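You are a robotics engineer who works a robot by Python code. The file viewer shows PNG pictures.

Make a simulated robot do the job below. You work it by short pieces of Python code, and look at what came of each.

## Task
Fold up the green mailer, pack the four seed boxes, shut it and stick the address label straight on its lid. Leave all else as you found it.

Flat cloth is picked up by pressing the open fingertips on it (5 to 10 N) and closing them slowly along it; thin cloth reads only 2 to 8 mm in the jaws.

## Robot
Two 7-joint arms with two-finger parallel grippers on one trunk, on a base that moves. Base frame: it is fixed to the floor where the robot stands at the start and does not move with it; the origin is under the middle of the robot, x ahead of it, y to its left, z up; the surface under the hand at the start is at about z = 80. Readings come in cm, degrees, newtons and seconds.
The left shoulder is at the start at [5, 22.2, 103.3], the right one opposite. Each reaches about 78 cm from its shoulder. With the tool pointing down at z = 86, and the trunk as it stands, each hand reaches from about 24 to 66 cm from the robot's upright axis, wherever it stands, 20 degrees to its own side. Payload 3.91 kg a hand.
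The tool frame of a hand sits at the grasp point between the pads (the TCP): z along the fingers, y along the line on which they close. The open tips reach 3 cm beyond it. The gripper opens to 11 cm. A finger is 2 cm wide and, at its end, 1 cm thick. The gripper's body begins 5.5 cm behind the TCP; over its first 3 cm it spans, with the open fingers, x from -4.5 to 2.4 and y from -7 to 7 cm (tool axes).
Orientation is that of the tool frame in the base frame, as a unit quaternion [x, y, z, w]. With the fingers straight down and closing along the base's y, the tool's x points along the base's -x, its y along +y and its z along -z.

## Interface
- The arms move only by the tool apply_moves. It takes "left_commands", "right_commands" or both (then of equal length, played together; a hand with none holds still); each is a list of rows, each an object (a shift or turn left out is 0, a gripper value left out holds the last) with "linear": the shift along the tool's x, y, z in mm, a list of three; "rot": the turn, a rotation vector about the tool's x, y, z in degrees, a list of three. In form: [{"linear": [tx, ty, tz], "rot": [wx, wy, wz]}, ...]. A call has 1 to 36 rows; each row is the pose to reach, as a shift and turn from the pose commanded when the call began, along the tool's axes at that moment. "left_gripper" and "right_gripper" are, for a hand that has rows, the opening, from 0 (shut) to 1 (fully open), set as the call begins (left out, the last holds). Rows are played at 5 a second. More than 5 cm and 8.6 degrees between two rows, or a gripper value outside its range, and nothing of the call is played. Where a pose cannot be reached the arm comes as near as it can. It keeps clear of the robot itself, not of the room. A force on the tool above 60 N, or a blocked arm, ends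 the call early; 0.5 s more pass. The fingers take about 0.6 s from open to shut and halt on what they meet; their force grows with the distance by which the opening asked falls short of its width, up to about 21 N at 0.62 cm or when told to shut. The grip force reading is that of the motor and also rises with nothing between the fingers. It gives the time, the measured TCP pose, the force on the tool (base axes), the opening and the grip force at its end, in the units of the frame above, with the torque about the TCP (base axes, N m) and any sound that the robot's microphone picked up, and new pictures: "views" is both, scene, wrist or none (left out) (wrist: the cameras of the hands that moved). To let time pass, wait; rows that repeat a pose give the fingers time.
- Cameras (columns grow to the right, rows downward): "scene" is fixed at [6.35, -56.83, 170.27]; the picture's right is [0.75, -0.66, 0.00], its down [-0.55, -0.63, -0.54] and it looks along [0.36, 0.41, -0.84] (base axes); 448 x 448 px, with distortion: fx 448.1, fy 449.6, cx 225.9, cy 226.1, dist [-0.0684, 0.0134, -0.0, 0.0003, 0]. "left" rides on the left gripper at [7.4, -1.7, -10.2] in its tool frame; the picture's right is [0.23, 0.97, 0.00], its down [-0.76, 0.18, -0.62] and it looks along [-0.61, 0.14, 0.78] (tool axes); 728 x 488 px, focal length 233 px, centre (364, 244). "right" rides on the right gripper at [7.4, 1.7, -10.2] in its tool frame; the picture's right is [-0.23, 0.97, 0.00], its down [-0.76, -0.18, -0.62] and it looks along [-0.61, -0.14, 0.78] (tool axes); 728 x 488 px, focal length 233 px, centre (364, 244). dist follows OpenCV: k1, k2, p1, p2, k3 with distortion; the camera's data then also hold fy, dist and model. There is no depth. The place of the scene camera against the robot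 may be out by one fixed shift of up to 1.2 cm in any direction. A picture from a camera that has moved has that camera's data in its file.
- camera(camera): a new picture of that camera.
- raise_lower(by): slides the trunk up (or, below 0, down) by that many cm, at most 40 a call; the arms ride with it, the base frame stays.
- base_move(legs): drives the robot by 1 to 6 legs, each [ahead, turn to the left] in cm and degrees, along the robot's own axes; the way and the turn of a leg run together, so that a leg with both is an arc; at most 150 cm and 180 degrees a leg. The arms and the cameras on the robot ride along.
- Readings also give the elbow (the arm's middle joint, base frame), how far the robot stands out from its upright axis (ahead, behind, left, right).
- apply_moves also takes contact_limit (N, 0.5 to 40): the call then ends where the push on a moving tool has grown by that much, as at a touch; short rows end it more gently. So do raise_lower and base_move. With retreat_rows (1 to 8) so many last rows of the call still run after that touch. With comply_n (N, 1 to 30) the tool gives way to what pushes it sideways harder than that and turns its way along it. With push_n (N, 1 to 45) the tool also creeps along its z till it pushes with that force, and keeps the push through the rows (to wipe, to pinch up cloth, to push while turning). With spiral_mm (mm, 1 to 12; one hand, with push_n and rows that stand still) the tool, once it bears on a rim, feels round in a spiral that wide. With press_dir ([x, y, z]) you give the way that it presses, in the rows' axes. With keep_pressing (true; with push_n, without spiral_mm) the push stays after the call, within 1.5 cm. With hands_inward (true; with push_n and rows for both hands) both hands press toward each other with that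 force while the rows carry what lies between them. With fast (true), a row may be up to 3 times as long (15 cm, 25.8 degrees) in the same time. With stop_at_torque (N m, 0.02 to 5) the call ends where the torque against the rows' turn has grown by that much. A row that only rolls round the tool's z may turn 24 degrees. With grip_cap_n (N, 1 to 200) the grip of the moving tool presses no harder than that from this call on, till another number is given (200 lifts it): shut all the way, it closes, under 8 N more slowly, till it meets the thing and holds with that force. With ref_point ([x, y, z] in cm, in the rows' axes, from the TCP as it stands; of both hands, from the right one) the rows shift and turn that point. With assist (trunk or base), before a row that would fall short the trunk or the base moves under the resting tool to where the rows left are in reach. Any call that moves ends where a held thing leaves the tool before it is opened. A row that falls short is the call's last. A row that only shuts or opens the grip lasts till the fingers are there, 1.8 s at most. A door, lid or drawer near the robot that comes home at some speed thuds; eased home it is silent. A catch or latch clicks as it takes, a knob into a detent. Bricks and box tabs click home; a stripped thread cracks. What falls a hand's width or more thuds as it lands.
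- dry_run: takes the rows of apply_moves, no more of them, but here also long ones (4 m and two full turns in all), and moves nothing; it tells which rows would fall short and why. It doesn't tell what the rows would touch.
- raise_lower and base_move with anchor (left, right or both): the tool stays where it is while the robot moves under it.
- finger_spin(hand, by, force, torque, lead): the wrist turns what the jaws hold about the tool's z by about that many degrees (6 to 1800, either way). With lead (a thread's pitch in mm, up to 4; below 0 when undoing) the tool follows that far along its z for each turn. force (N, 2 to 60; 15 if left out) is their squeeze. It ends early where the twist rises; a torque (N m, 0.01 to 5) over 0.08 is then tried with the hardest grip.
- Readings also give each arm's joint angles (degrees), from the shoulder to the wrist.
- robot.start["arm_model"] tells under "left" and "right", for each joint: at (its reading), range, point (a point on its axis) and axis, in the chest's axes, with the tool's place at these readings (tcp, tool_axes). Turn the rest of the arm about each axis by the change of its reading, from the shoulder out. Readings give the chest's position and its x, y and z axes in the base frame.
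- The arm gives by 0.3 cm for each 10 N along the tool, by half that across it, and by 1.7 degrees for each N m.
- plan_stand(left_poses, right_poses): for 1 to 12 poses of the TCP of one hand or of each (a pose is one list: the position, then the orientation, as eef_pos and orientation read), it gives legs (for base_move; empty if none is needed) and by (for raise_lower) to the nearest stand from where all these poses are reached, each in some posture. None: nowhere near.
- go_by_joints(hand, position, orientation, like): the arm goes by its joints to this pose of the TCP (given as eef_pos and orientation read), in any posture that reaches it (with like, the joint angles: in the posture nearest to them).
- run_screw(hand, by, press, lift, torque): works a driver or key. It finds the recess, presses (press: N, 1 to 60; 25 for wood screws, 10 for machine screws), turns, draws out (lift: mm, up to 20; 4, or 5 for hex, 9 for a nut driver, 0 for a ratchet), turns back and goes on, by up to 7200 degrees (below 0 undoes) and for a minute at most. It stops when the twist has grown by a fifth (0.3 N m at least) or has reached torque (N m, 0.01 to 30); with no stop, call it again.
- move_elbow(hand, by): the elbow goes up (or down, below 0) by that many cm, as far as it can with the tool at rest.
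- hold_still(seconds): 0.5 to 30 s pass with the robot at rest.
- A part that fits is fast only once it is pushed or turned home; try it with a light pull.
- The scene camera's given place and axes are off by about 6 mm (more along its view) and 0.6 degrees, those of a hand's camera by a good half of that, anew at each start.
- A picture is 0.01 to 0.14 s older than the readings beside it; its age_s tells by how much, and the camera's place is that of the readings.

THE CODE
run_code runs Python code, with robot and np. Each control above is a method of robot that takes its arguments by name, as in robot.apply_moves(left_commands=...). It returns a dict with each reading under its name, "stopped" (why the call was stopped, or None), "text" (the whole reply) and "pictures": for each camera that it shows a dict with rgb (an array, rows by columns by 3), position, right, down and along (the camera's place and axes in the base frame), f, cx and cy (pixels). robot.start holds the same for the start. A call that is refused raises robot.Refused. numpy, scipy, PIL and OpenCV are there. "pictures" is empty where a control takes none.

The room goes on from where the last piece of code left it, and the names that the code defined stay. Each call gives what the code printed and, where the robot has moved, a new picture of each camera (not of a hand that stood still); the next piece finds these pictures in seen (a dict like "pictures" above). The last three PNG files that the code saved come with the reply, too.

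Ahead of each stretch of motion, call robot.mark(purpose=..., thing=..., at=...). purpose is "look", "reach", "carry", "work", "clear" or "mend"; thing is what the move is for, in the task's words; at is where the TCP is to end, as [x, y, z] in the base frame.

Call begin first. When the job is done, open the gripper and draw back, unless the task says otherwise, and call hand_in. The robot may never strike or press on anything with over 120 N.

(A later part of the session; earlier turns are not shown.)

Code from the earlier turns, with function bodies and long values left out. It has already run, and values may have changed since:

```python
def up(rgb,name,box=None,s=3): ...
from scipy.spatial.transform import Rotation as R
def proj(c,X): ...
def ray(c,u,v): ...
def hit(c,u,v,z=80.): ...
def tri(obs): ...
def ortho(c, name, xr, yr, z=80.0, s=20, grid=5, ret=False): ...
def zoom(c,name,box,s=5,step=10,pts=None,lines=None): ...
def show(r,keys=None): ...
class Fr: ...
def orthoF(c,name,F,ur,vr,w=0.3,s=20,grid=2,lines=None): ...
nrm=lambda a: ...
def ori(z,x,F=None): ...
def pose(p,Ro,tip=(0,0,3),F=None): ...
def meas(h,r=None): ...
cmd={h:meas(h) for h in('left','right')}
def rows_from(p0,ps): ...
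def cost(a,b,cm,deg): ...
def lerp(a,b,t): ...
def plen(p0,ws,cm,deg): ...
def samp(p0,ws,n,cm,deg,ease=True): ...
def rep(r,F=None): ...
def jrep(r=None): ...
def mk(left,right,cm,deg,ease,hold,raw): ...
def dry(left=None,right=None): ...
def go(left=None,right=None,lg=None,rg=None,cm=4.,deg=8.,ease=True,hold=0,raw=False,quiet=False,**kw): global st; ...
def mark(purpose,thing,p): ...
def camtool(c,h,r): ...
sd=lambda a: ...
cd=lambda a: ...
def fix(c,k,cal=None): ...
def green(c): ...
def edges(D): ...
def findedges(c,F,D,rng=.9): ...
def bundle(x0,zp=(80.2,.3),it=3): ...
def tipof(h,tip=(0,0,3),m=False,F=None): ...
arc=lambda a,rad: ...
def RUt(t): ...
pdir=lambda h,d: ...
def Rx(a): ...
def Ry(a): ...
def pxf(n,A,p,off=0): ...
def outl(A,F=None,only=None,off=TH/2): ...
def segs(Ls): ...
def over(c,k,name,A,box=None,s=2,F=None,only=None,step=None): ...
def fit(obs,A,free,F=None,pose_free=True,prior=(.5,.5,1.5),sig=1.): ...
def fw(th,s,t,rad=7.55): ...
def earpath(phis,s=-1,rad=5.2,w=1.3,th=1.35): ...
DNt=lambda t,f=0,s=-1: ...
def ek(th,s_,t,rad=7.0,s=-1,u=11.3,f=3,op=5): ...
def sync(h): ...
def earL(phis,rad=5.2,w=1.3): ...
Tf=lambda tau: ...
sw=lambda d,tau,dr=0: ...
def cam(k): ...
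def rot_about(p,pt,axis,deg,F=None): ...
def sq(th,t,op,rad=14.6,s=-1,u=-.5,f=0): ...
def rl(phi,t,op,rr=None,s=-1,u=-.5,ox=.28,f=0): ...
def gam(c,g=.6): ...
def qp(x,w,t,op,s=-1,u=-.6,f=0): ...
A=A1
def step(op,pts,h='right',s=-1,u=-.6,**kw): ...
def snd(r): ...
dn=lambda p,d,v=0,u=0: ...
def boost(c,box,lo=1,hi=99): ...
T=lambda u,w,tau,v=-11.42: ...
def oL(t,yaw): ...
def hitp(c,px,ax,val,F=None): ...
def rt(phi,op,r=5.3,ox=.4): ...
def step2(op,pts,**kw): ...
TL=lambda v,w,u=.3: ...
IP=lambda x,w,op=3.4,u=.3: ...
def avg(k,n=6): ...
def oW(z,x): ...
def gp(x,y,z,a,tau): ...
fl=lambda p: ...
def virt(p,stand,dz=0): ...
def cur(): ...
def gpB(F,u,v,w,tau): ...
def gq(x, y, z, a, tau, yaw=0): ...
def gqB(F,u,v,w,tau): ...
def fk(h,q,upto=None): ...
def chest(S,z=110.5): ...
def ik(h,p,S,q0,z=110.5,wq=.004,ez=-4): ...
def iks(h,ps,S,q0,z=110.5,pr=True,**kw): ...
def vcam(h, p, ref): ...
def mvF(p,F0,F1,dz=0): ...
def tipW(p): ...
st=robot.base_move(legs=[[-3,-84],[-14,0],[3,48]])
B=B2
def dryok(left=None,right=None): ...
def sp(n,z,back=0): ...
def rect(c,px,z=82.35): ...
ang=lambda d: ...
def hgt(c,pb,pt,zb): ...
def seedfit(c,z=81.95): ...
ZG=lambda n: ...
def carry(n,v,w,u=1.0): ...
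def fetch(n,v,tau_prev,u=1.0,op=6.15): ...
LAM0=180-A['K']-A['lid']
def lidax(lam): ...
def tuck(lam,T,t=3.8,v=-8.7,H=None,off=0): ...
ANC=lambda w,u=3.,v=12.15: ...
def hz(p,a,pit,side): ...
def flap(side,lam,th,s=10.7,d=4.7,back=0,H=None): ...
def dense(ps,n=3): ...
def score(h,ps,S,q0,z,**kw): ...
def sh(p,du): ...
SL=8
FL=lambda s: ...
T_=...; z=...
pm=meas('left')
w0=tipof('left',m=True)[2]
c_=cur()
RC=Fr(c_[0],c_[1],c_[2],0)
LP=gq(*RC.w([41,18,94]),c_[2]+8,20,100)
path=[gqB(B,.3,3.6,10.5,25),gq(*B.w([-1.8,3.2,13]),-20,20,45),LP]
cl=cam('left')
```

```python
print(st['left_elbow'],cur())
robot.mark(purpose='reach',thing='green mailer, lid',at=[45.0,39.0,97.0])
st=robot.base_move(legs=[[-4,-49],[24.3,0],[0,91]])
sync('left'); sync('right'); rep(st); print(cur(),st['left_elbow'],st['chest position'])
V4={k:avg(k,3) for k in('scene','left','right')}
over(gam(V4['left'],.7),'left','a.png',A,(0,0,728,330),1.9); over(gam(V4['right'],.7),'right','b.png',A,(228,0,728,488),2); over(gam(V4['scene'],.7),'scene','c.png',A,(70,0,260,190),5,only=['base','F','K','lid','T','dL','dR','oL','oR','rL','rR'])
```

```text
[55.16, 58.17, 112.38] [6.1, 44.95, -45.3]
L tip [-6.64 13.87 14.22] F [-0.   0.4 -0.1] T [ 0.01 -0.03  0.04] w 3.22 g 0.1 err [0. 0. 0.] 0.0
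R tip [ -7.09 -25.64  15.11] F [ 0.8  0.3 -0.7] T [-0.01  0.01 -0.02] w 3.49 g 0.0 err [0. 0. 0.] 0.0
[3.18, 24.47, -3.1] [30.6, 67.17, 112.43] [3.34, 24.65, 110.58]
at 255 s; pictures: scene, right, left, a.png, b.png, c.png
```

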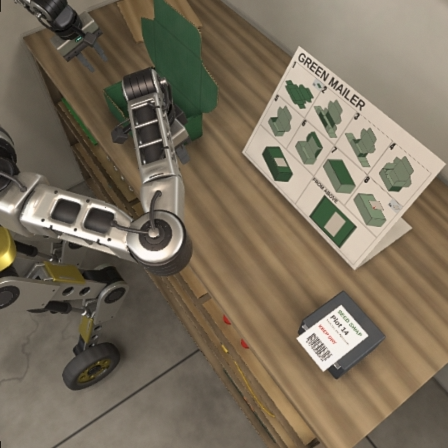

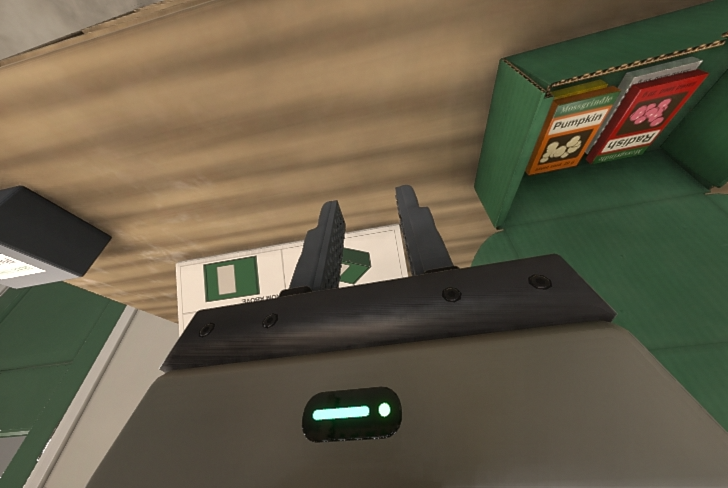

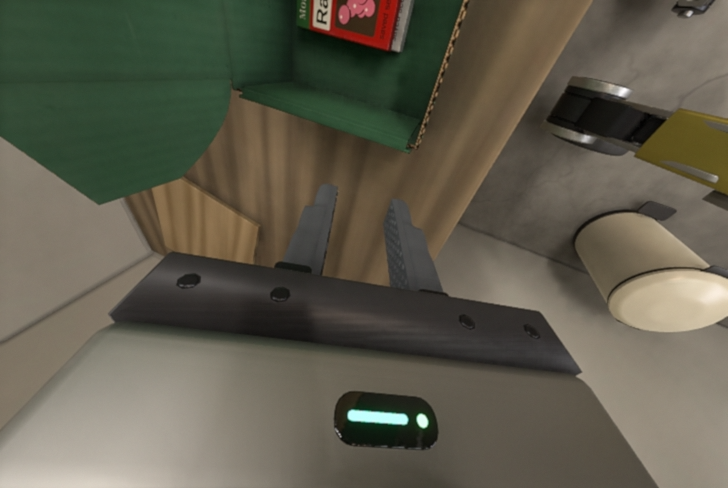

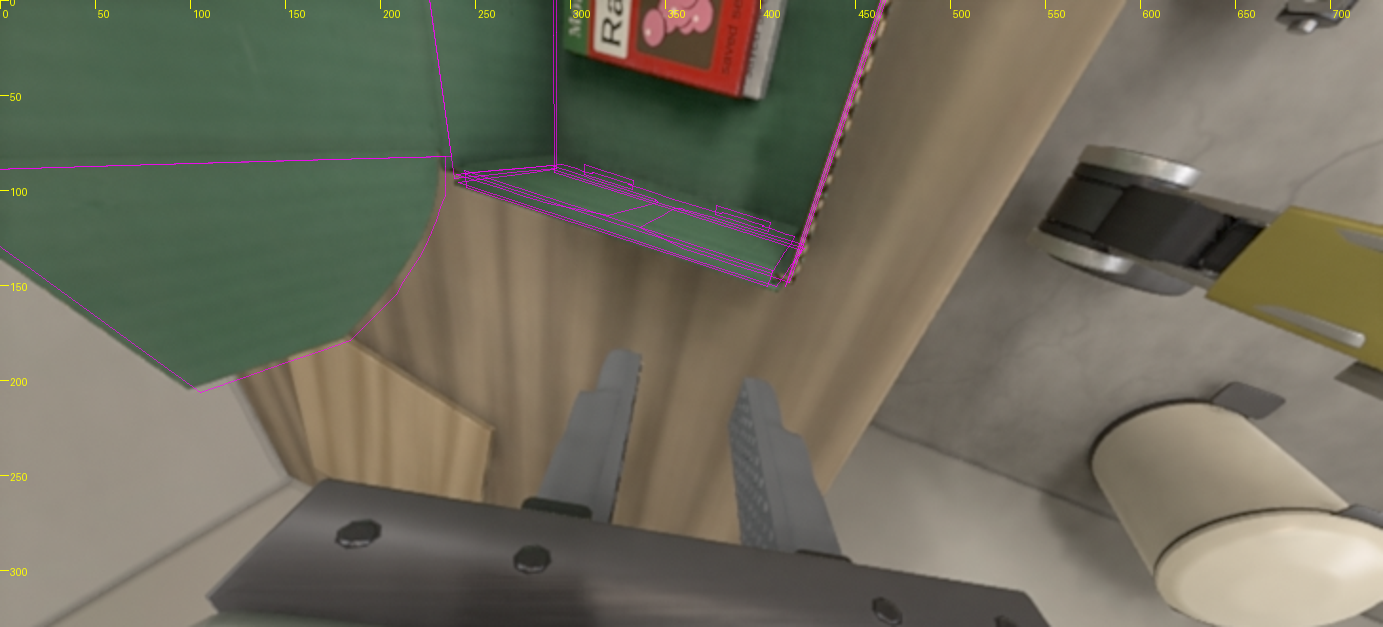

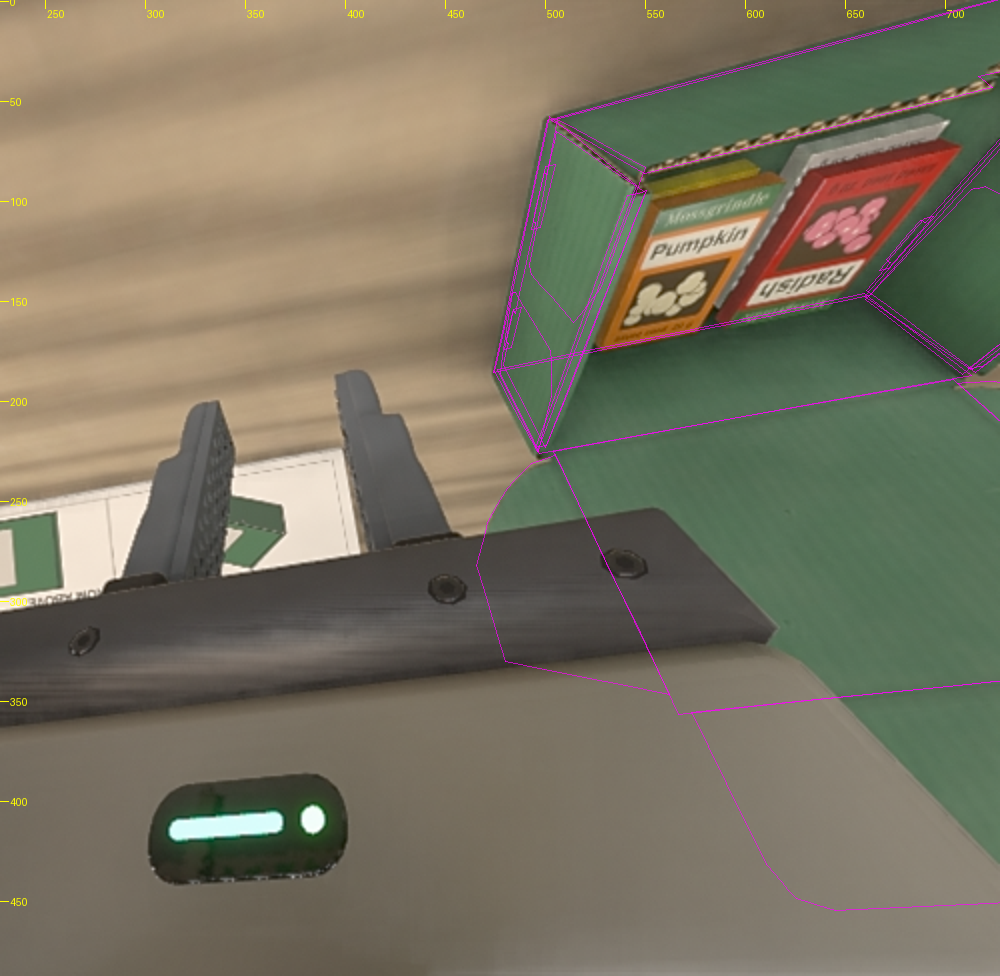

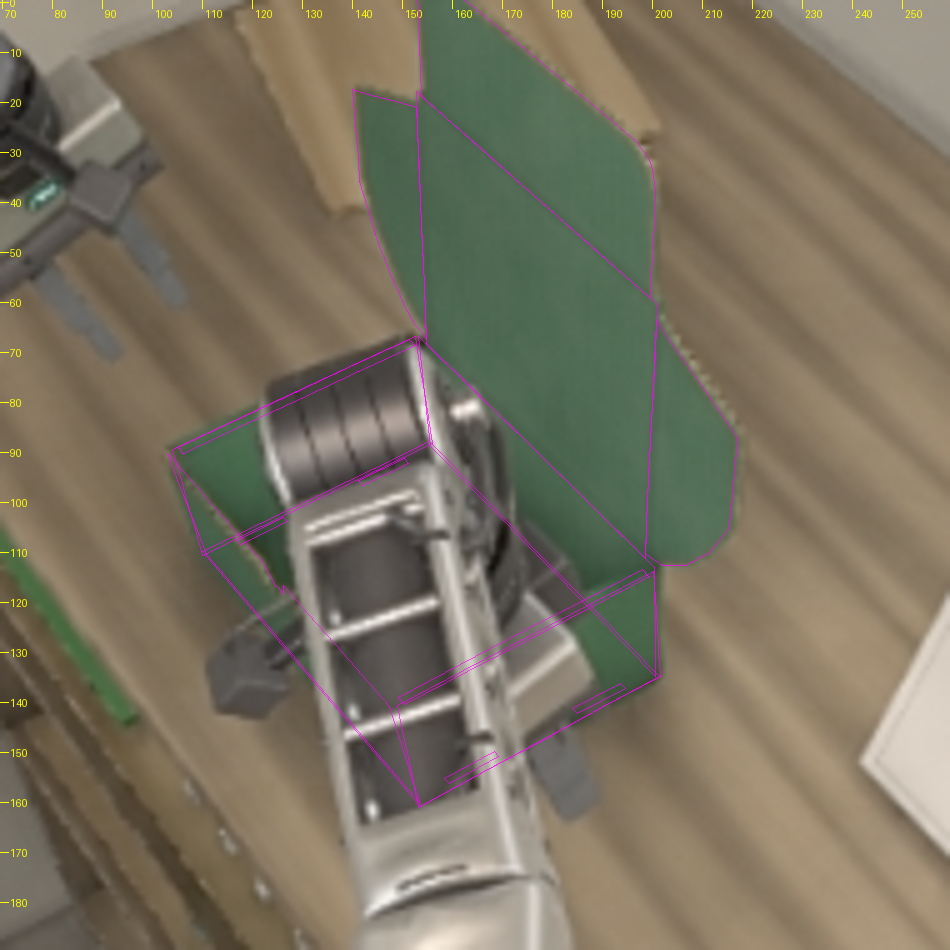

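```python
HG=np.array([8.05,0,7.87]); LAM0=96.3
def flap(side,lam,th,s=10.6,d=4.7,back=0,H=None):
    H=HG if H is None else H
    S_,N_=lidax(lam); D_=cd(th)*np.array([0,side,0])+sd(th)*N_; g=9 if side>0 else 7
    z=-(cd(g)*S_+sd(g)*D_); x=D_*(1 if side<0 else -1)
    return pose(H+s*S_+np.array([0,side*10.7,0])+d*D_-back*z,ori(z,x))
def pre(s):
    p=flap(s,LAM0,0,back=3.3); q=rot_about(p,B.l(tipW(p)),[0,1,0],-14)
    return [sh(q,-7.5),p]
SL=8; LE=40
def seq(s): return pre(s)+[flap(s,LAM0,0),flap(s,LAM0-1,30),flap(s,LAM0-3,60),flap(s,LAM0-6,95)]+[sh(flap(s,l,95),SL*(90-l)/(90-LE)) for l in(78,66,56,48,LE)]+[sh(flap(s,LE,95,back=3),SL)]
print(dryok(left=seq(1),right=seq(-1)))
q=iks('left',seq(1),cur(),st['left_joint angles'],ez=-4); print(); q=iks('right',seq(-1),cur(),st['right_joint angles'],ez=-4)
```

```text
True
  q [ 95  45 -73  92 -85  99 -43] err 0.0 0.0 elbow [ 33.  65. 113.] wrist [ 51.  45. 123.] d 43.6
  q [ 97  21 -73  43 -88 110 -65] err 0.0 0.0 elbow [ 38.  54. 115.] wrist [ 64.  44. 123.] d 56.0
  q [ 92  23 -71  49 -91 108 -62] err 0.0 0.0 elbow [ 38.  55. 112.] wrist [ 63.  44. 120.] d 55.0
  q [ 88  31 -66  69 -93 107 -22] err 0.0 0.0 elbow [ 37.  58. 110.] wrist [ 59.  43. 120.] d 50.6
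  q [ 85  32 -63  82 -98 107  17] err 0.0 0.0 elbow [ 36.  59. 109.] wrist [ 55.  40. 121.] d 46.7
  q [  83   28  -62   89 -105  111   59] err 0.0 0.0 elbow [ 37.  58. 108.] wrist [ 51.  36. 120.] d 44.5
  q [  79   34  -62  103 -114  104   65] err 0.0 0.0 elbow [ 36.  60. 107.] wrist [ 47.  36. 118.] d 39.4
  q [  76   39  -66  114 -126   97   70] err 0.0 0.0 elbow [ 34.  62. 105.] wrist [ 43.  36. 114.] d 35.1
  q [  73   42  -71  121 -139   90   76] err 0.0 0.0 elbow [ 33.  64. 104.] wrist [ 40.  36. 110.] d 32.3
  q [  71   44  -77  124 -152   85   82] err 0.0 0.0 elbow [ 32.  64. 103.] wrist [ 39.  36. 106.] d 31.1
  q [  85   44 -101  124 -162   78   99] err 0.0 0.1 elbow [ 33.  64. 108.] wrist [ 37.  36. 102.] d 30.9
  q [  85   46  -99  131 -161   83   99] err 0.0 0.0 elbow [ 33.  65. 108.] wrist [ 35.  37. 104.] d 28.1

  q [  93   33  -70   91   90 -102  -32] err 0.0 0.0 elbow [ 32. -14. 113.] wrist [ 49.   7. 123.] d 44.0
  q [  96   12  -70   41   88 -110  -57] err 0.0 0.0 elbow [ 36.  -4. 115.] wrist [ 62.   6. 123.] d 56.2
  q [  91   13  -68   47   85 -109  -54] err 0.0 0.0 elbow [ 36.  -5. 112.] wrist [ 61.   7. 120.] d 55.3
  q [  87   19  -63   65   82 -109  -14] err 0.0 0.0 elbow [ 35.  -8. 110.] wrist [ 57.   8. 121.] d 51.4
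  q [  84   19  -61   77   77 -111   24] err 0.0 0.0 elbow [ 35.  -8. 109.] wrist [ 53.  11. 121.] d 48.4
  q [  84   15  -61   81   72 -113   64] err 0.0 0.0 elbow [ 36.  -6. 108.] wrist [ 51.  16. 120.] d 47.1
  q [  80   20  -63   96   63 -108   70] err 0.0 0.0 elbow [ 35.  -8. 107.] wrist [ 46.  16. 118.] d 42.2
  q [  78   24  -68  107   52 -102   76] err 0.0 0.0 elbow [ 34. -10. 105.] wrist [ 42.  16. 115.] d 38.1
  q [ 76  27 -74 114  41 -97  82] err 0.0 0.0 elbow [ 33. -11. 104.] wrist [ 39.  16. 111.] d 35.4
  q [ 75  29 -81 117  30 -93  88] err 0.0 0.0 elbow [ 33. -12. 104.] wrist [ 38.  16. 107.] d 34.1
  q [ 75  29 -89 118  18 -90  94] err 0.0 0.0 elbow [ 32. -12. 103.] wrist [ 37.  16. 103.] d 33.8
  q [ 77  29 -90 123  21 -95  96] err 0.0 0.0 elbow [ 33. -12. 105.] wrist [ 34.  17. 105.] d 31.4
at 255 s; pictures: scene
```

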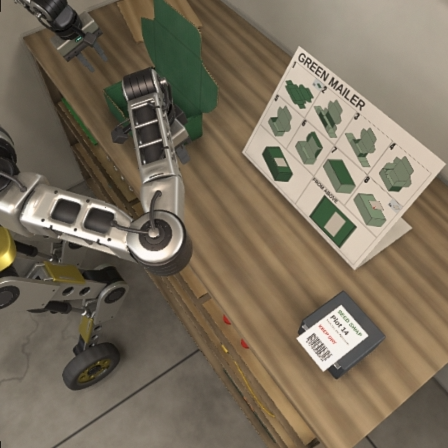

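```python
mark('reach','green mailer, dust flaps',flap(1,LAM0,0))
r=go(left=pre(1),right=pre(-1),lg=3.2,rg=3.2,cm=3.5,deg=8,hold=1)
cl=cam('left'); cr=cam('right'); over(gam(cl,.7),'left','a.png',A,(150,0,600,300),2.8,only=['lid','T','dL','K','oL']); over(gam(cr,.7),'right','b.png',A,(150,0,600,300),2.8,only=['lid','T','dR','K','oR'])
```

```text
L tip [ 9.67 15.84 21.73] F [-0.1  0.5  0.1] T [-0.03 -0.05  0.02] w 3.22 g 0.1 err [ 0.1  -0.09  0.09] 0.3
R tip [  9.42 -15.83  21.73] F [-0.6 -0.7  0.7] T [-0.    0.03 -0.01] w 3.23 g 0.1 err [-0.15 -0.03  0.07] 0.1
  >> left joints allow a turn about the tool's z of: [100.0, -240.0] | right joints allow a turn about the tool's z of: [230.0, -110.0]
at 259 s; pictures: scene, right, left, a.png, b.png
```

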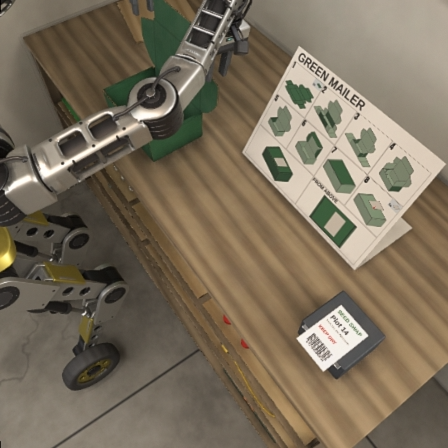

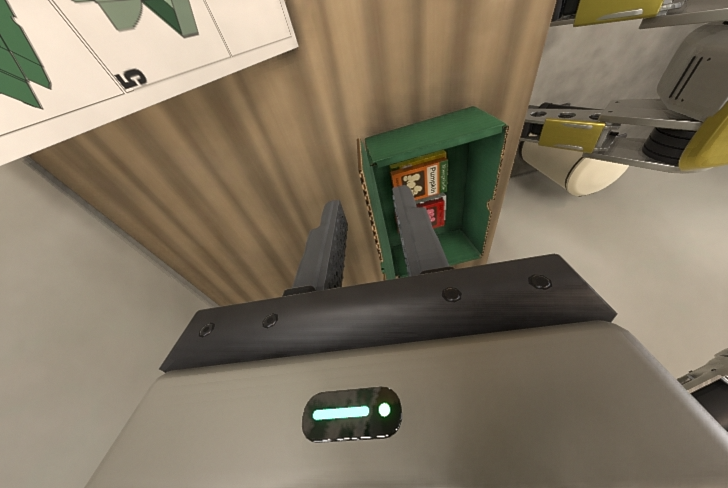

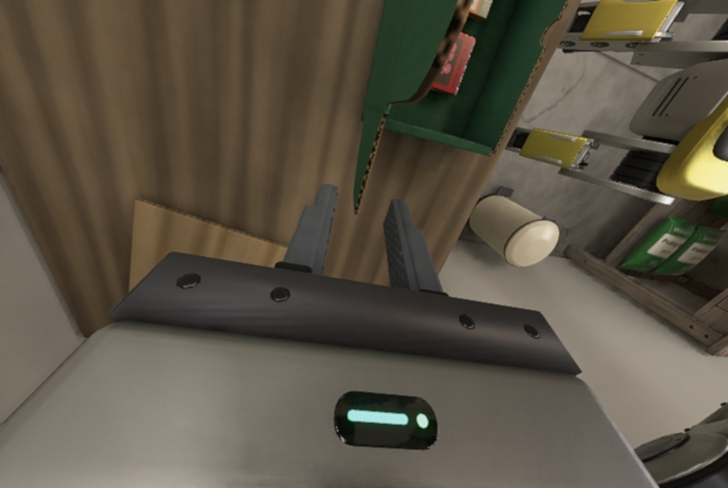

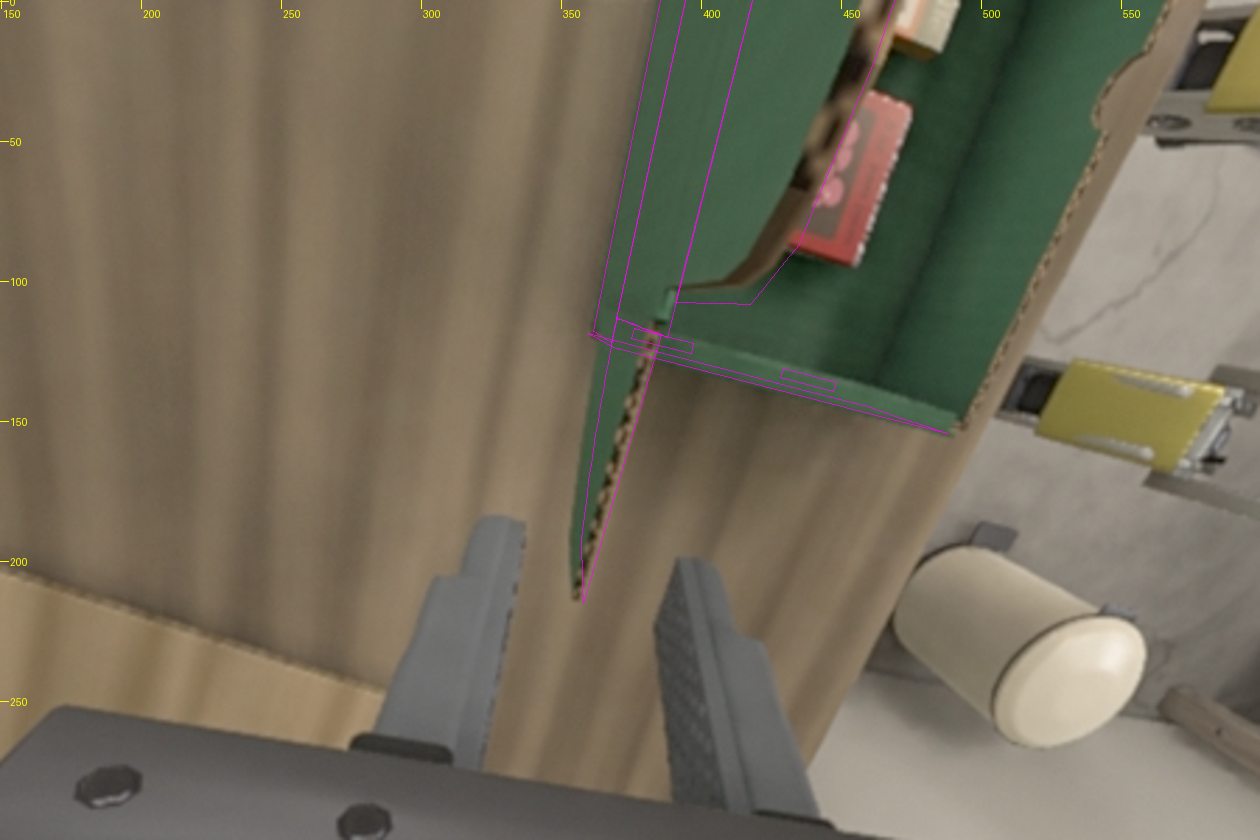

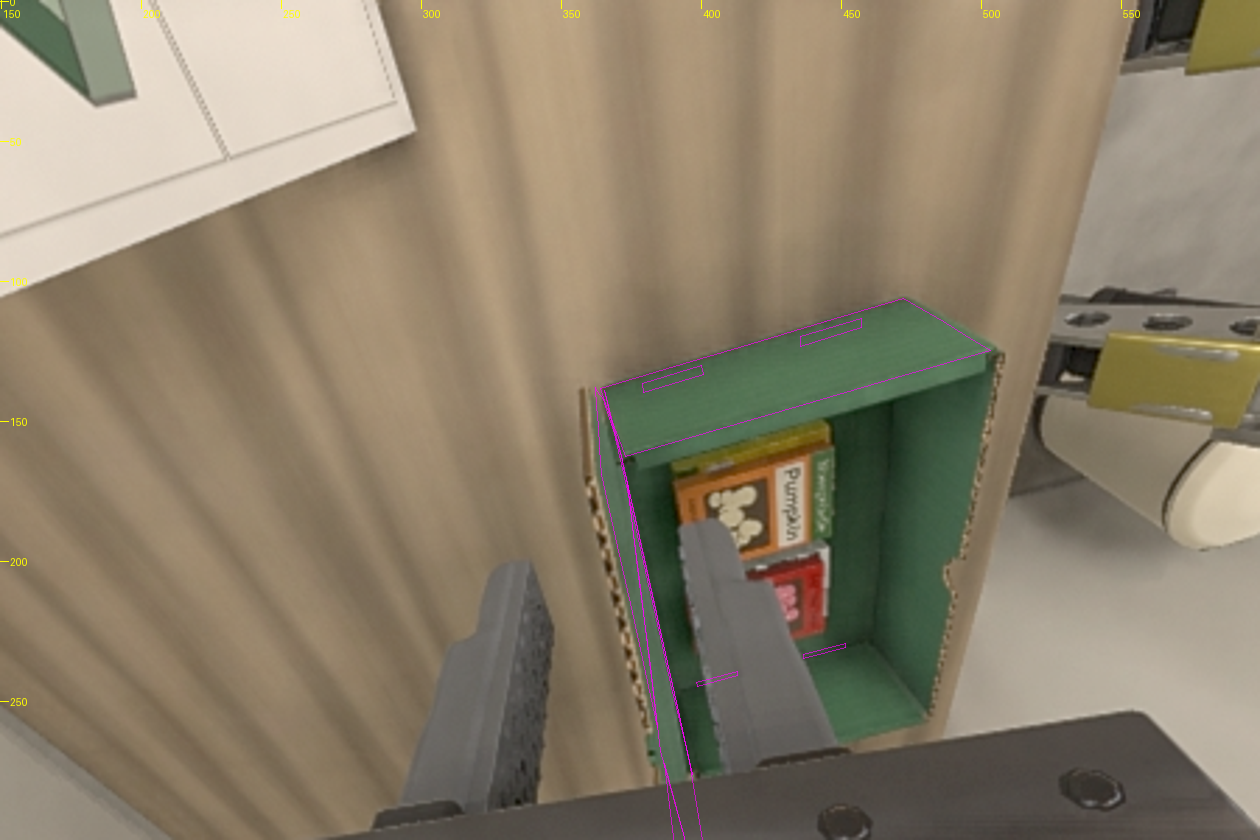

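```python
r=go(left=[flap(1,LAM0,0)],right=[flap(-1,LAM0,0)],cm=1.5,quiet=True)
r=go(left=[cmd['left']],right=[cmd['right']],lg=0,rg=0,raw=True,hold=1)
tw=lambda s:[flap(s,LAM0-6*(a/95)**2,a) for a in(4,10,17,24.5,32,39.5,47,54.5,62,69.5,77,84,90,95)]
mark('work','green mailer: fold dust flaps',tw(1)[-1])
if .1<r['left_gripper_width']<.5 and .1<r['right_gripper_width']<.5:
    r=go(left=tw(1),right=tw(-1),raw=True)
A2=dict(A); A2.update(lid=2.5,dL=95,dR=95)
cl=cam('left'); cr=cam('right'); over(gam(cl,.7),'left','a.png',A2,(100,0,650,330),2.3,only=['lid','T','dL','K','oL','rL']); over(gam(cr,.7),'right','b.png',A2,(100,0,650,330),2.3,only=['lid','T','dR','K','oR','rR'])
```

```text
L tip [ 9.19 15.57 18.39] F [ 0.9 -0.2 -0.2] T [ 0.02 -0.07 -0.02] w 0.2 g 20.9 err [-0.02  0.14 -0.01] 0.5
R tip [  8.99 -15.3   18.31] F [-0.1  0.5  0.8] T [-0.03 -0.07  0.  ] w 0.21 g 20.6 err [-0.22  0.11 -0.1 ] 0.2
  >> left_mean force: [0.1, 0.14, -0.23] | right_mean force: [0.14, -0.2, -0.38] | left joints allow a turn about the tool's z of: [110.0, -230.0] | right joints allow a turn about the tool's z of: [220.0, -110.0]
L tip [ 3.35 10.41 18.5 ] F [-0.4  1.  -1.4] T [-0.04  0.14 -0.06] w 0.2 g 21.0 err [-0.07  0.1   0.01] 0.3
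R tip [  3.38 -10.18  18.45] F [0.2 1.2 0.7] T [ 0.04 -0.1   0.07] w 0.21 g 20.7 err [-0.04  0.11 -0.04] 0.1
  >> left joints allow a turn about the tool's z of: [230.0, -110.0] | right joints allow a turn about the tool's z of: [100.0, -230.0]
at 264 s; pictures: scene, right, left, a.png, b.png
```

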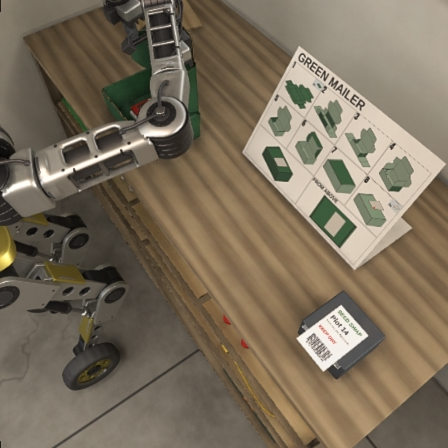

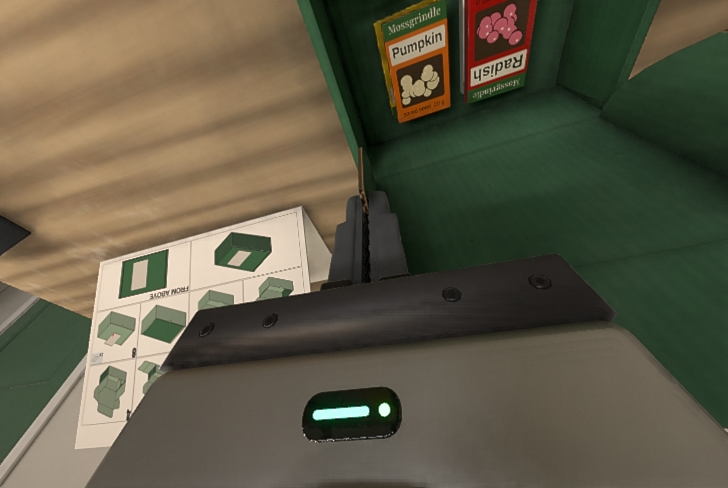

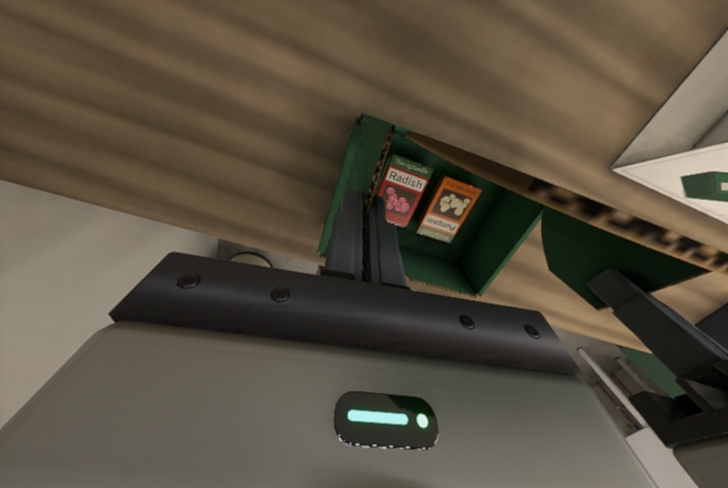

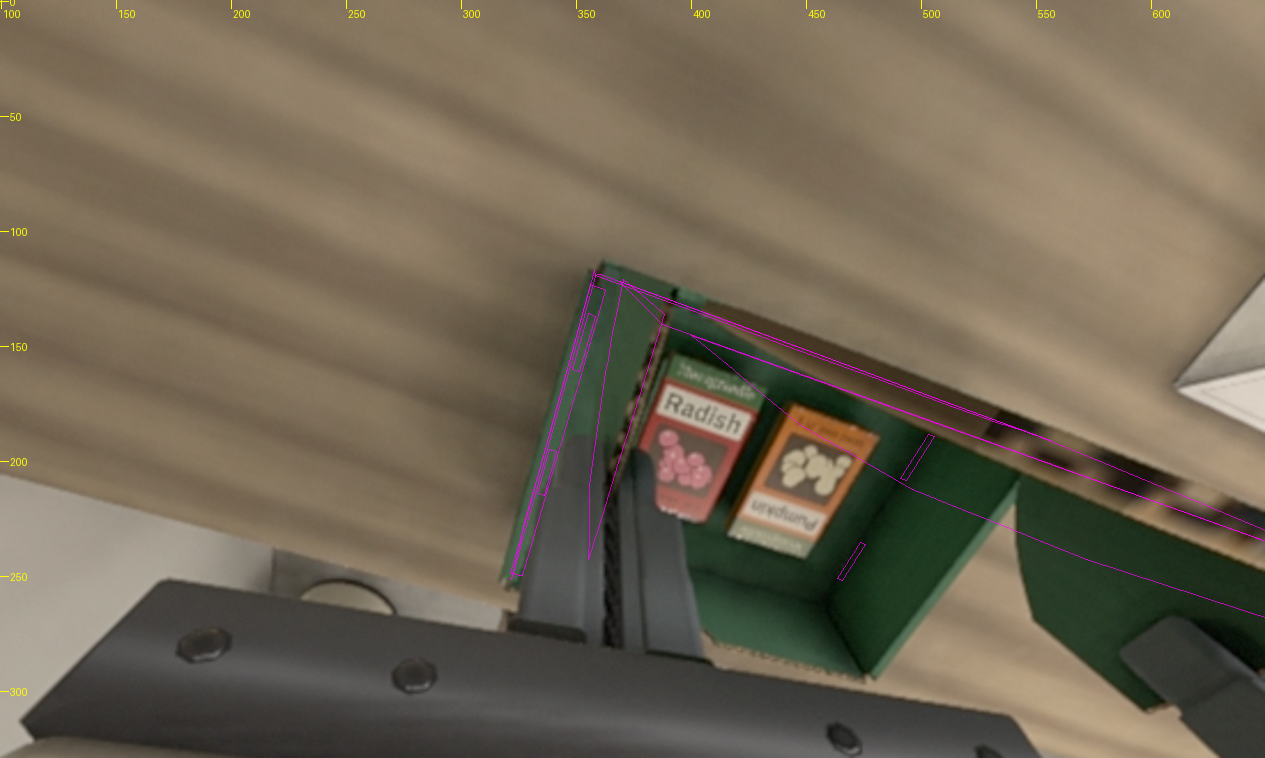

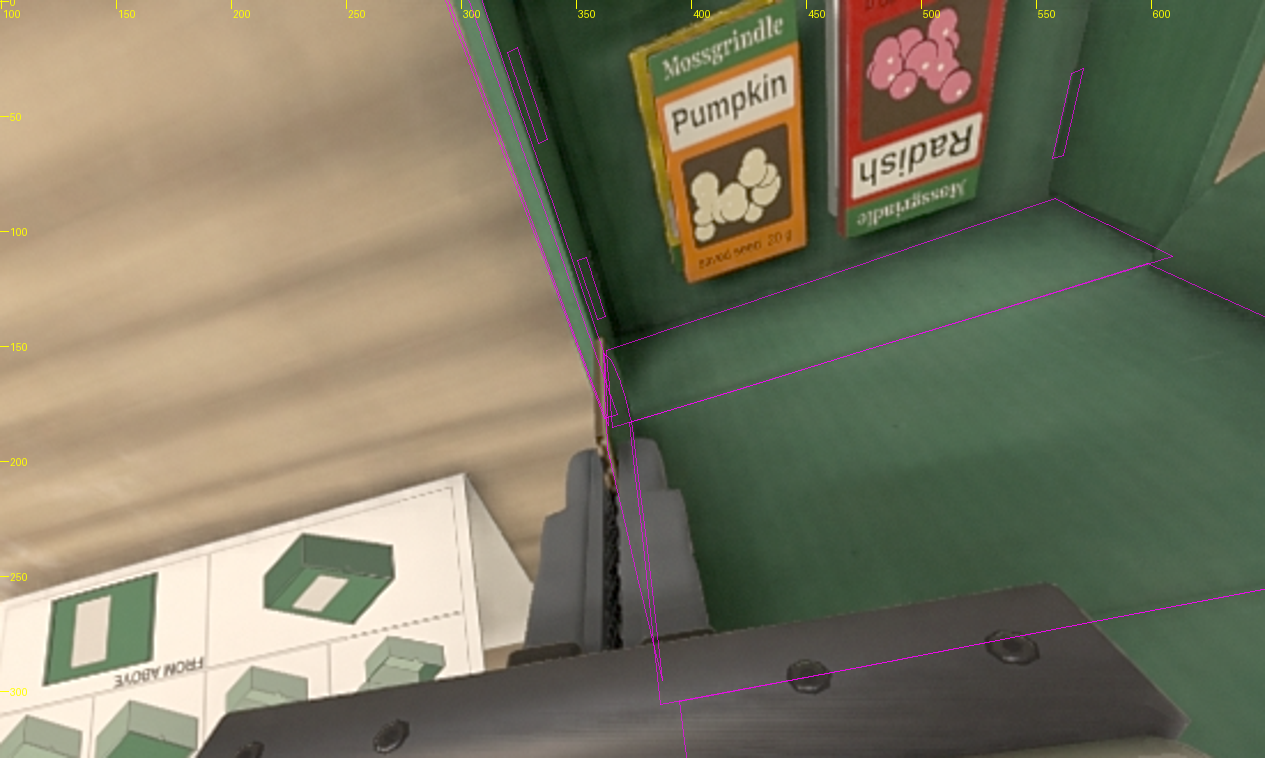

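```python
ls=[88,84,79,74,69,64,59,54,49,45,42,40]
lo=lambda s:[sh(flap(s,l,95),SL*(90.3-l)/(90.3-LE)) for l in ls]
mark('work','green mailer: lower the lid',lo(1)[-1])
if dryok(left=lo(1),right=lo(-1)): r=go(left=lo(1),right=lo(-1),raw=True,hold=1,contact_limit=12)
print(st['left_joint angles'],st['left_elbow'])
B0=B; B=Fr(*B.w([SL,0,0])[:2],B.a)
A2=dict(A); A2.update(lid=180-A['K']-LE,dL=95,dR=95)
cl=cam('left'); cr=cam('right'); cs=cam('scene'); over(gam(cl,.7),'left','a.png',A2,(100,0,728,330),2.1,only=['lid','T','dL','K','oL','rL']); over(gam(cr,.7),'right','b.png',A2,(150,0,728,330),2.2,only=['lid','T','dR','K','oR','rR','F']); over(gam(cs,.7),'scene','c.png',A2,(90,0,280,190),5,only=['base','F','K','lid','T','dR','oL','oR','rL','rR'])
```

```text
L tip [ 4.87 10.28 11.16] F [-0.3  1.3  0.4] T [-0.06 -0.12 -0.05] w 0.2 g 21.1 err [-0.06 -0.02  0.06] 0.3
R tip [  4.77 -10.3   11.06] F [-0.3  0.2  4.5] T [-0.1  -0.09 -0.02] w 0.21 g 20.5 err [-0.16 -0.01 -0.04] 0.4
  >> left joints allow a turn about the tool's z of: [310.0, -80.0] | right joints allow a turn about the tool's z of: [140.0, -320.0]
[86.4, 43.6, -104.2, 124.2, -162.5, 77.7, 101.3] [33.13, 64.57, 108.92]
at 268 s; pictures: scene, right, left, a.png, b.png, c.png
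```

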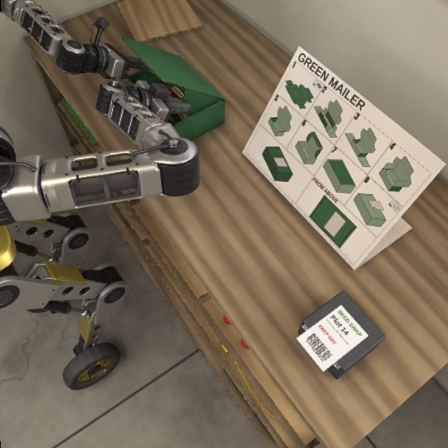

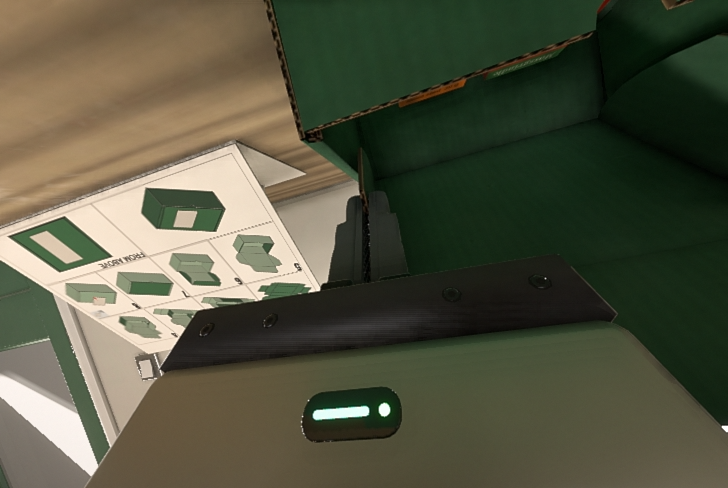

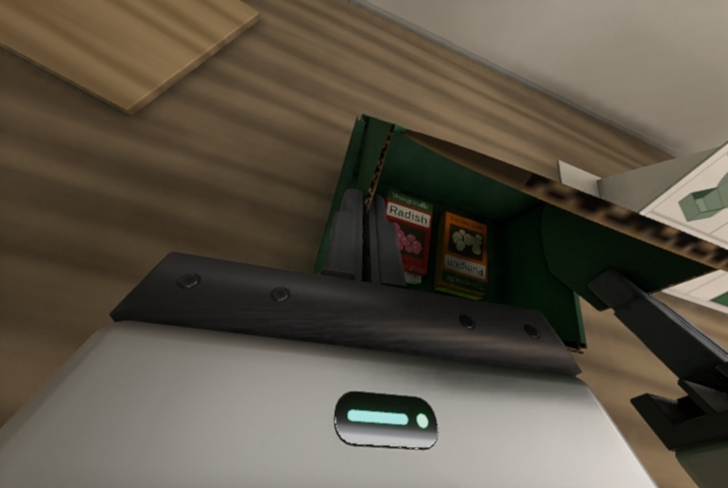

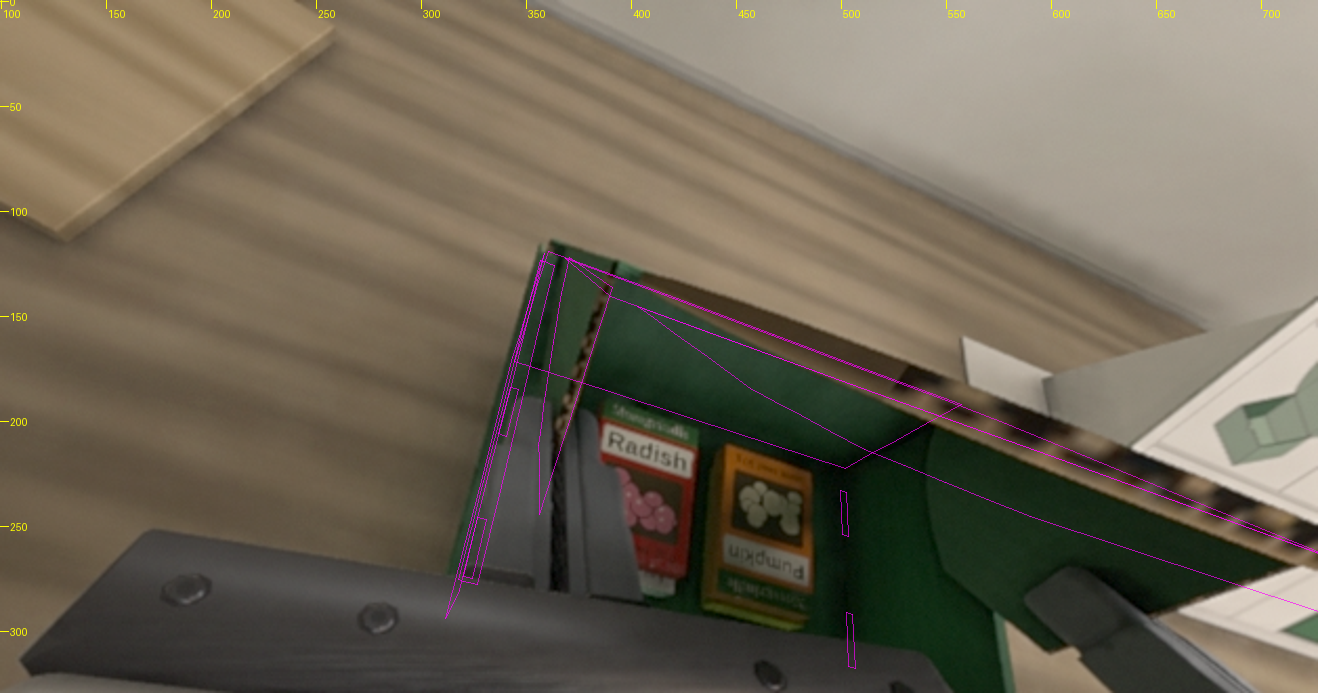

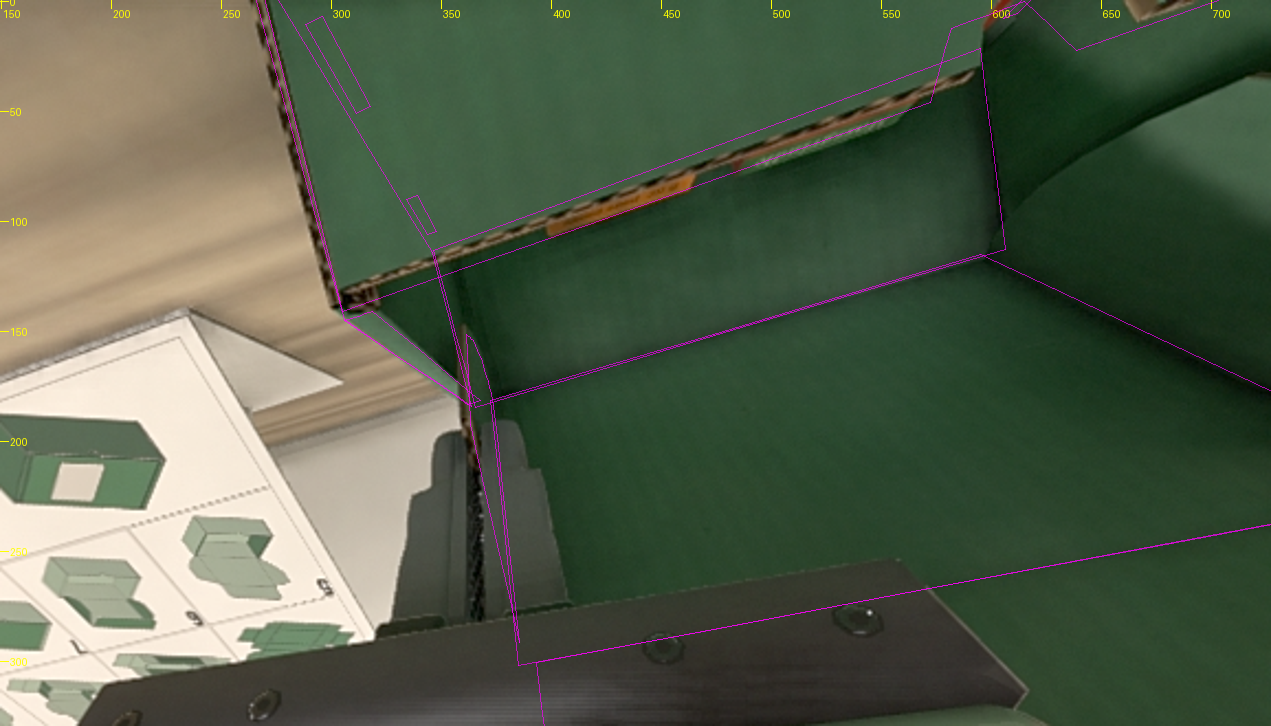

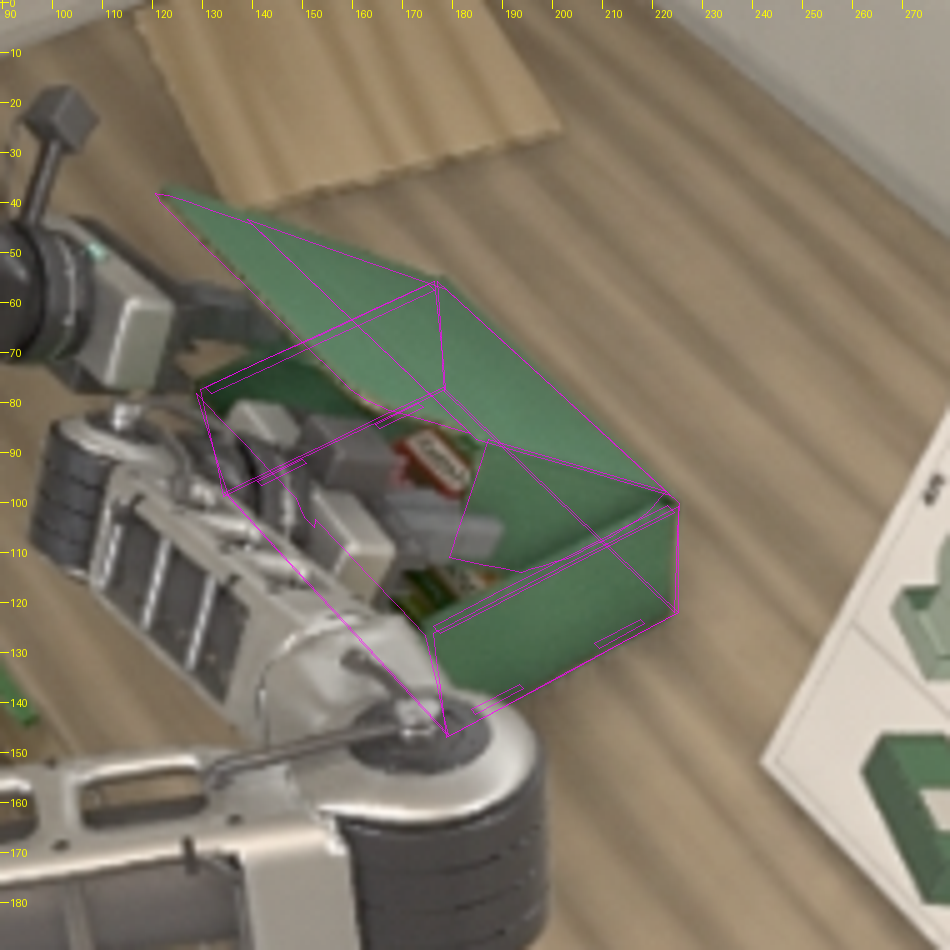

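```python
Lc,Rc,Sc=fix(cl,'left'),fix(cr,'right'),fix(cs,'scene')
obs=[(Rc,(305,134),'F',(-15.25,-11.55),0),(Rc,(592,33),'F',(-15.25,-1),0),(Rc,(301,139),'oR',(-7.7,-19.45),0),(Rc,(268,0),'oR',[(-7.7,-11.8),(-7.7,-19.45)],0),(Rc,(597,115),'lid',(15.3,10.7)),(Rc,(596,32),'base',(7.45,11.0)),
(Lc,(361,114),'K',(15.3,11.55),-.15),(Lc,(583,351),'F',(-15.25,-11.55),0),(Sc,(179,146.5),'oR',(-7.7,-11.8),-.15),(Sc,(225,122),'oR',(7.7,-11.8),-.15),(Sc,(122,36.5),'T',(37,9.3),-.15),(Sc,(163,80.5),'T',(37,-9.3),0),(Sc,(187,87.5),'lid',(30.25,-10.7),0)]
B2,A3=fit(obs,A2,['F','K','lid'],prior=(1,1,2)); B=B2; A.update(A3)
HG=np.array([7.6+7.7*cd(A['K']),0,.18+7.7*sd(A['K'])]); LE=180-A['K']-A['lid']; print('hinge',HG,'lam',LE,'front wall top u',-7.6-7.65*cd(A['F']))
OP=7.0; TT=11; VC=-2.
def tpose(lam,T,t=5.2,op=OP,tt=TT,lift=0):
    S_,N_=lidax(lam); T_=cd(T)*S_+sd(T)*N_; O_=sd(T)*S_-cd(T)*N_
    y=np.array([-cd(tt),0,-sd(tt)]); z=np.array([sd(tt),0,-cd(tt)])
    sup=max(0,-((.5*y-.38*z)@O_-.38))
    E=HG+14.95*S_+t*T_+(.15+sup+lift)*O_+[0,VC,0]
    rear=E-op*y; clr=(rear-HG)@(-N_)-.15
    return pose(E,RUt(tt),(0,op/2,3)),E,clr
for T in(0,15,30,50,70,90,104): p,E,c=tpose(LE,T); print(T,E.round(2),round(c,2))
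from scipy.optimize import brentq
for lam in(38,34,30,26,22,19,16):
    t=brentq(lambda t:tpose(lam,104,t)[2],0,9); p,E,c=tpose(lam,104,t); S_,N_=lidax(lam); tip=HG+14.95*S_+7.05*(cd(104)*S_+sd(104)*N_); print(lam,round(t,2),E.round(2),'tuck tip',tip.round(2))
```

```text
fit [58.36 25.39 80.  ] -3.69 d [-0.38  0.24  0.  ] {'F': np.float64(85.6), 'K': np.float64(81.9), 'lid': np.float64(58.5)} res [  0.3   1.2  -0.3  -1.1   4.    2.2   1.7  -2.3  -0.2  -1.3 -10.5  -1.6
   0.4  -4.   -0.1  -1.5   1.2  -0.9   0.7   0.2   1.2  -1.3  -2.9  -1.6
  -1. ]
hinge [8.6875666  0.         7.80280781] lam 39.59356572363297 front wall top u -8.192849641851428
0 [-6.41 -2.   21.17] 5.93
15 [-7.35 -2.   19.96] 4.41
30 [-7.9  -2.   18.54] 2.96
50 [-7.98 -2.   16.54] 1.37
70 [-7.39 -2.   14.83] 0.42
90 [-6.26 -2.   13.42] 0.06
104 [-5.21 -2.   12.71] 0.18
38 5.25 [-5.37 -2.   12.27] tuck tip [-5.96  0.   10.57]
34 4.91 [-5.53 -2.   11.6 ] tuck tip [-6.12  0.    9.54]
30 4.54 [-5.66 -2.   10.95] tuck tip [-6.2  0.   8.5]
26 4.15 [-5.76 -2.   10.33] tuck tip [-6.22  0.    7.46]
22 3.74 [-5.84 -2.    9.72] tuck tip [-6.16  0.    6.42]
19 3.42 [-5.9  -2.    9.28] tuck tip [-6.06  0.    5.65]
16 3.08 [-5.94 -2.    8.85] tuck tip [-5.93  0.    4.88]
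at 268 s; pictures: none, as the robot has not moved
```

```python
HG=np.array([8.5,0,7.84]); LE=39.8
sync('right'); sync('left'); p0=meas('right')
def back(p,d,v=0): return (p[0]-d*p[1].apply([0,0,1])+B.R@np.array([0,v,0.]),p[1])
def oR(pit,roll): return ori([sd(pit),0,-cd(pit)],[-1,0,0])*R.from_euler('z',-roll,degrees=True)
print(np.degrees((oR(TT,90).inv()*RUt(TT)).magnitude()),np.degrees((oR(57,0).inv()*p0[1]).magnitude()))
Ra=[back(p0,.8,-.4),back(p0,2.2,-.55),back(p0,3.6,-.7)]
Rb=[pose([-6,-16.5,15.5],oR(50,0)),pose([-5.5,-17,23.5],oR(26,35)),pose([-4,-11,24.6],oR(14,75)),tpose(LE,0,lift=1.6)[0],tpose(LE,0)[0],tpose(LE,12)[0]]
arc=[tpose(LE,T)[0] for T in(25,50,75,100)]
ok=dryok(right=Ra+Rb+arc+[tpose(16,100,3.1)[0]]); print(ok)
q=iks('right',Ra[-1:]+Rb+arc,cur(),st['right_joint angles'])
```

```text
2.2511869928788922e-15 4.56977477606313
True
  q [ 87  30 -99 126  25 -92 104] err 0.0 0.0 elbow [ 33. -13. 109.] wrist [ 33.  16. 105.] d 30.4
  q [ 89  43 -91 129  39 -87  89] err 0.0 0.0 elbow [ 29. -18. 110.] wrist [ 34.  10. 110.] d 28.8
  q [  96   36  -72  107   76 -100   32] err 0.0 0.0 elbow [ 31. -15. 114.] wrist [ 42.   9. 123.] d 38.1
  q [  96   20  -69   85   80 -108  -12] err 0.0 0.0 elbow [ 35.  -8. 114.] wrist [ 48.  15. 126.] d 46.0
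  q [  96    1  -68   63   75 -107  -30] err 0.0 0.0 elbow [ 37.   2. 114.] wrist [ 52.  24. 125.] d 52.0
  q [  92    2  -65   68   71 -109  -28] err 0.0 0.0 elbow [ 37.   1. 112.] wrist [ 51.  24. 124.] d 50.8
  q [  89    2  -63   71   69 -110  -27] err 0.0 0.0 elbow [ 37.   1. 111.] wrist [ 50.  24. 123.] d 49.9
  q [  86    2  -62   74   67 -111  -26] err 0.0 0.0 elbow [ 37.   1. 109.] wrist [ 50.  24. 121.] d 49.1
  q [  83    3  -63   77   65 -110  -25] err 0.0 0.0 elbow [ 37.   1. 108.] wrist [ 49.  24. 119.] d 48.5
  q [  81    3  -64   75   63 -107  -26] err 0.0 0.0 elbow [ 37.   1. 107.] wrist [ 50.  24. 117.] d 48.8
  q [  80    2  -65   71   62 -104  -29] err 0.0 0.0 elbow [ 36.   1. 106.] wrist [ 52.  24. 115.] d 50.1
at 268 s; pictures: scene
```

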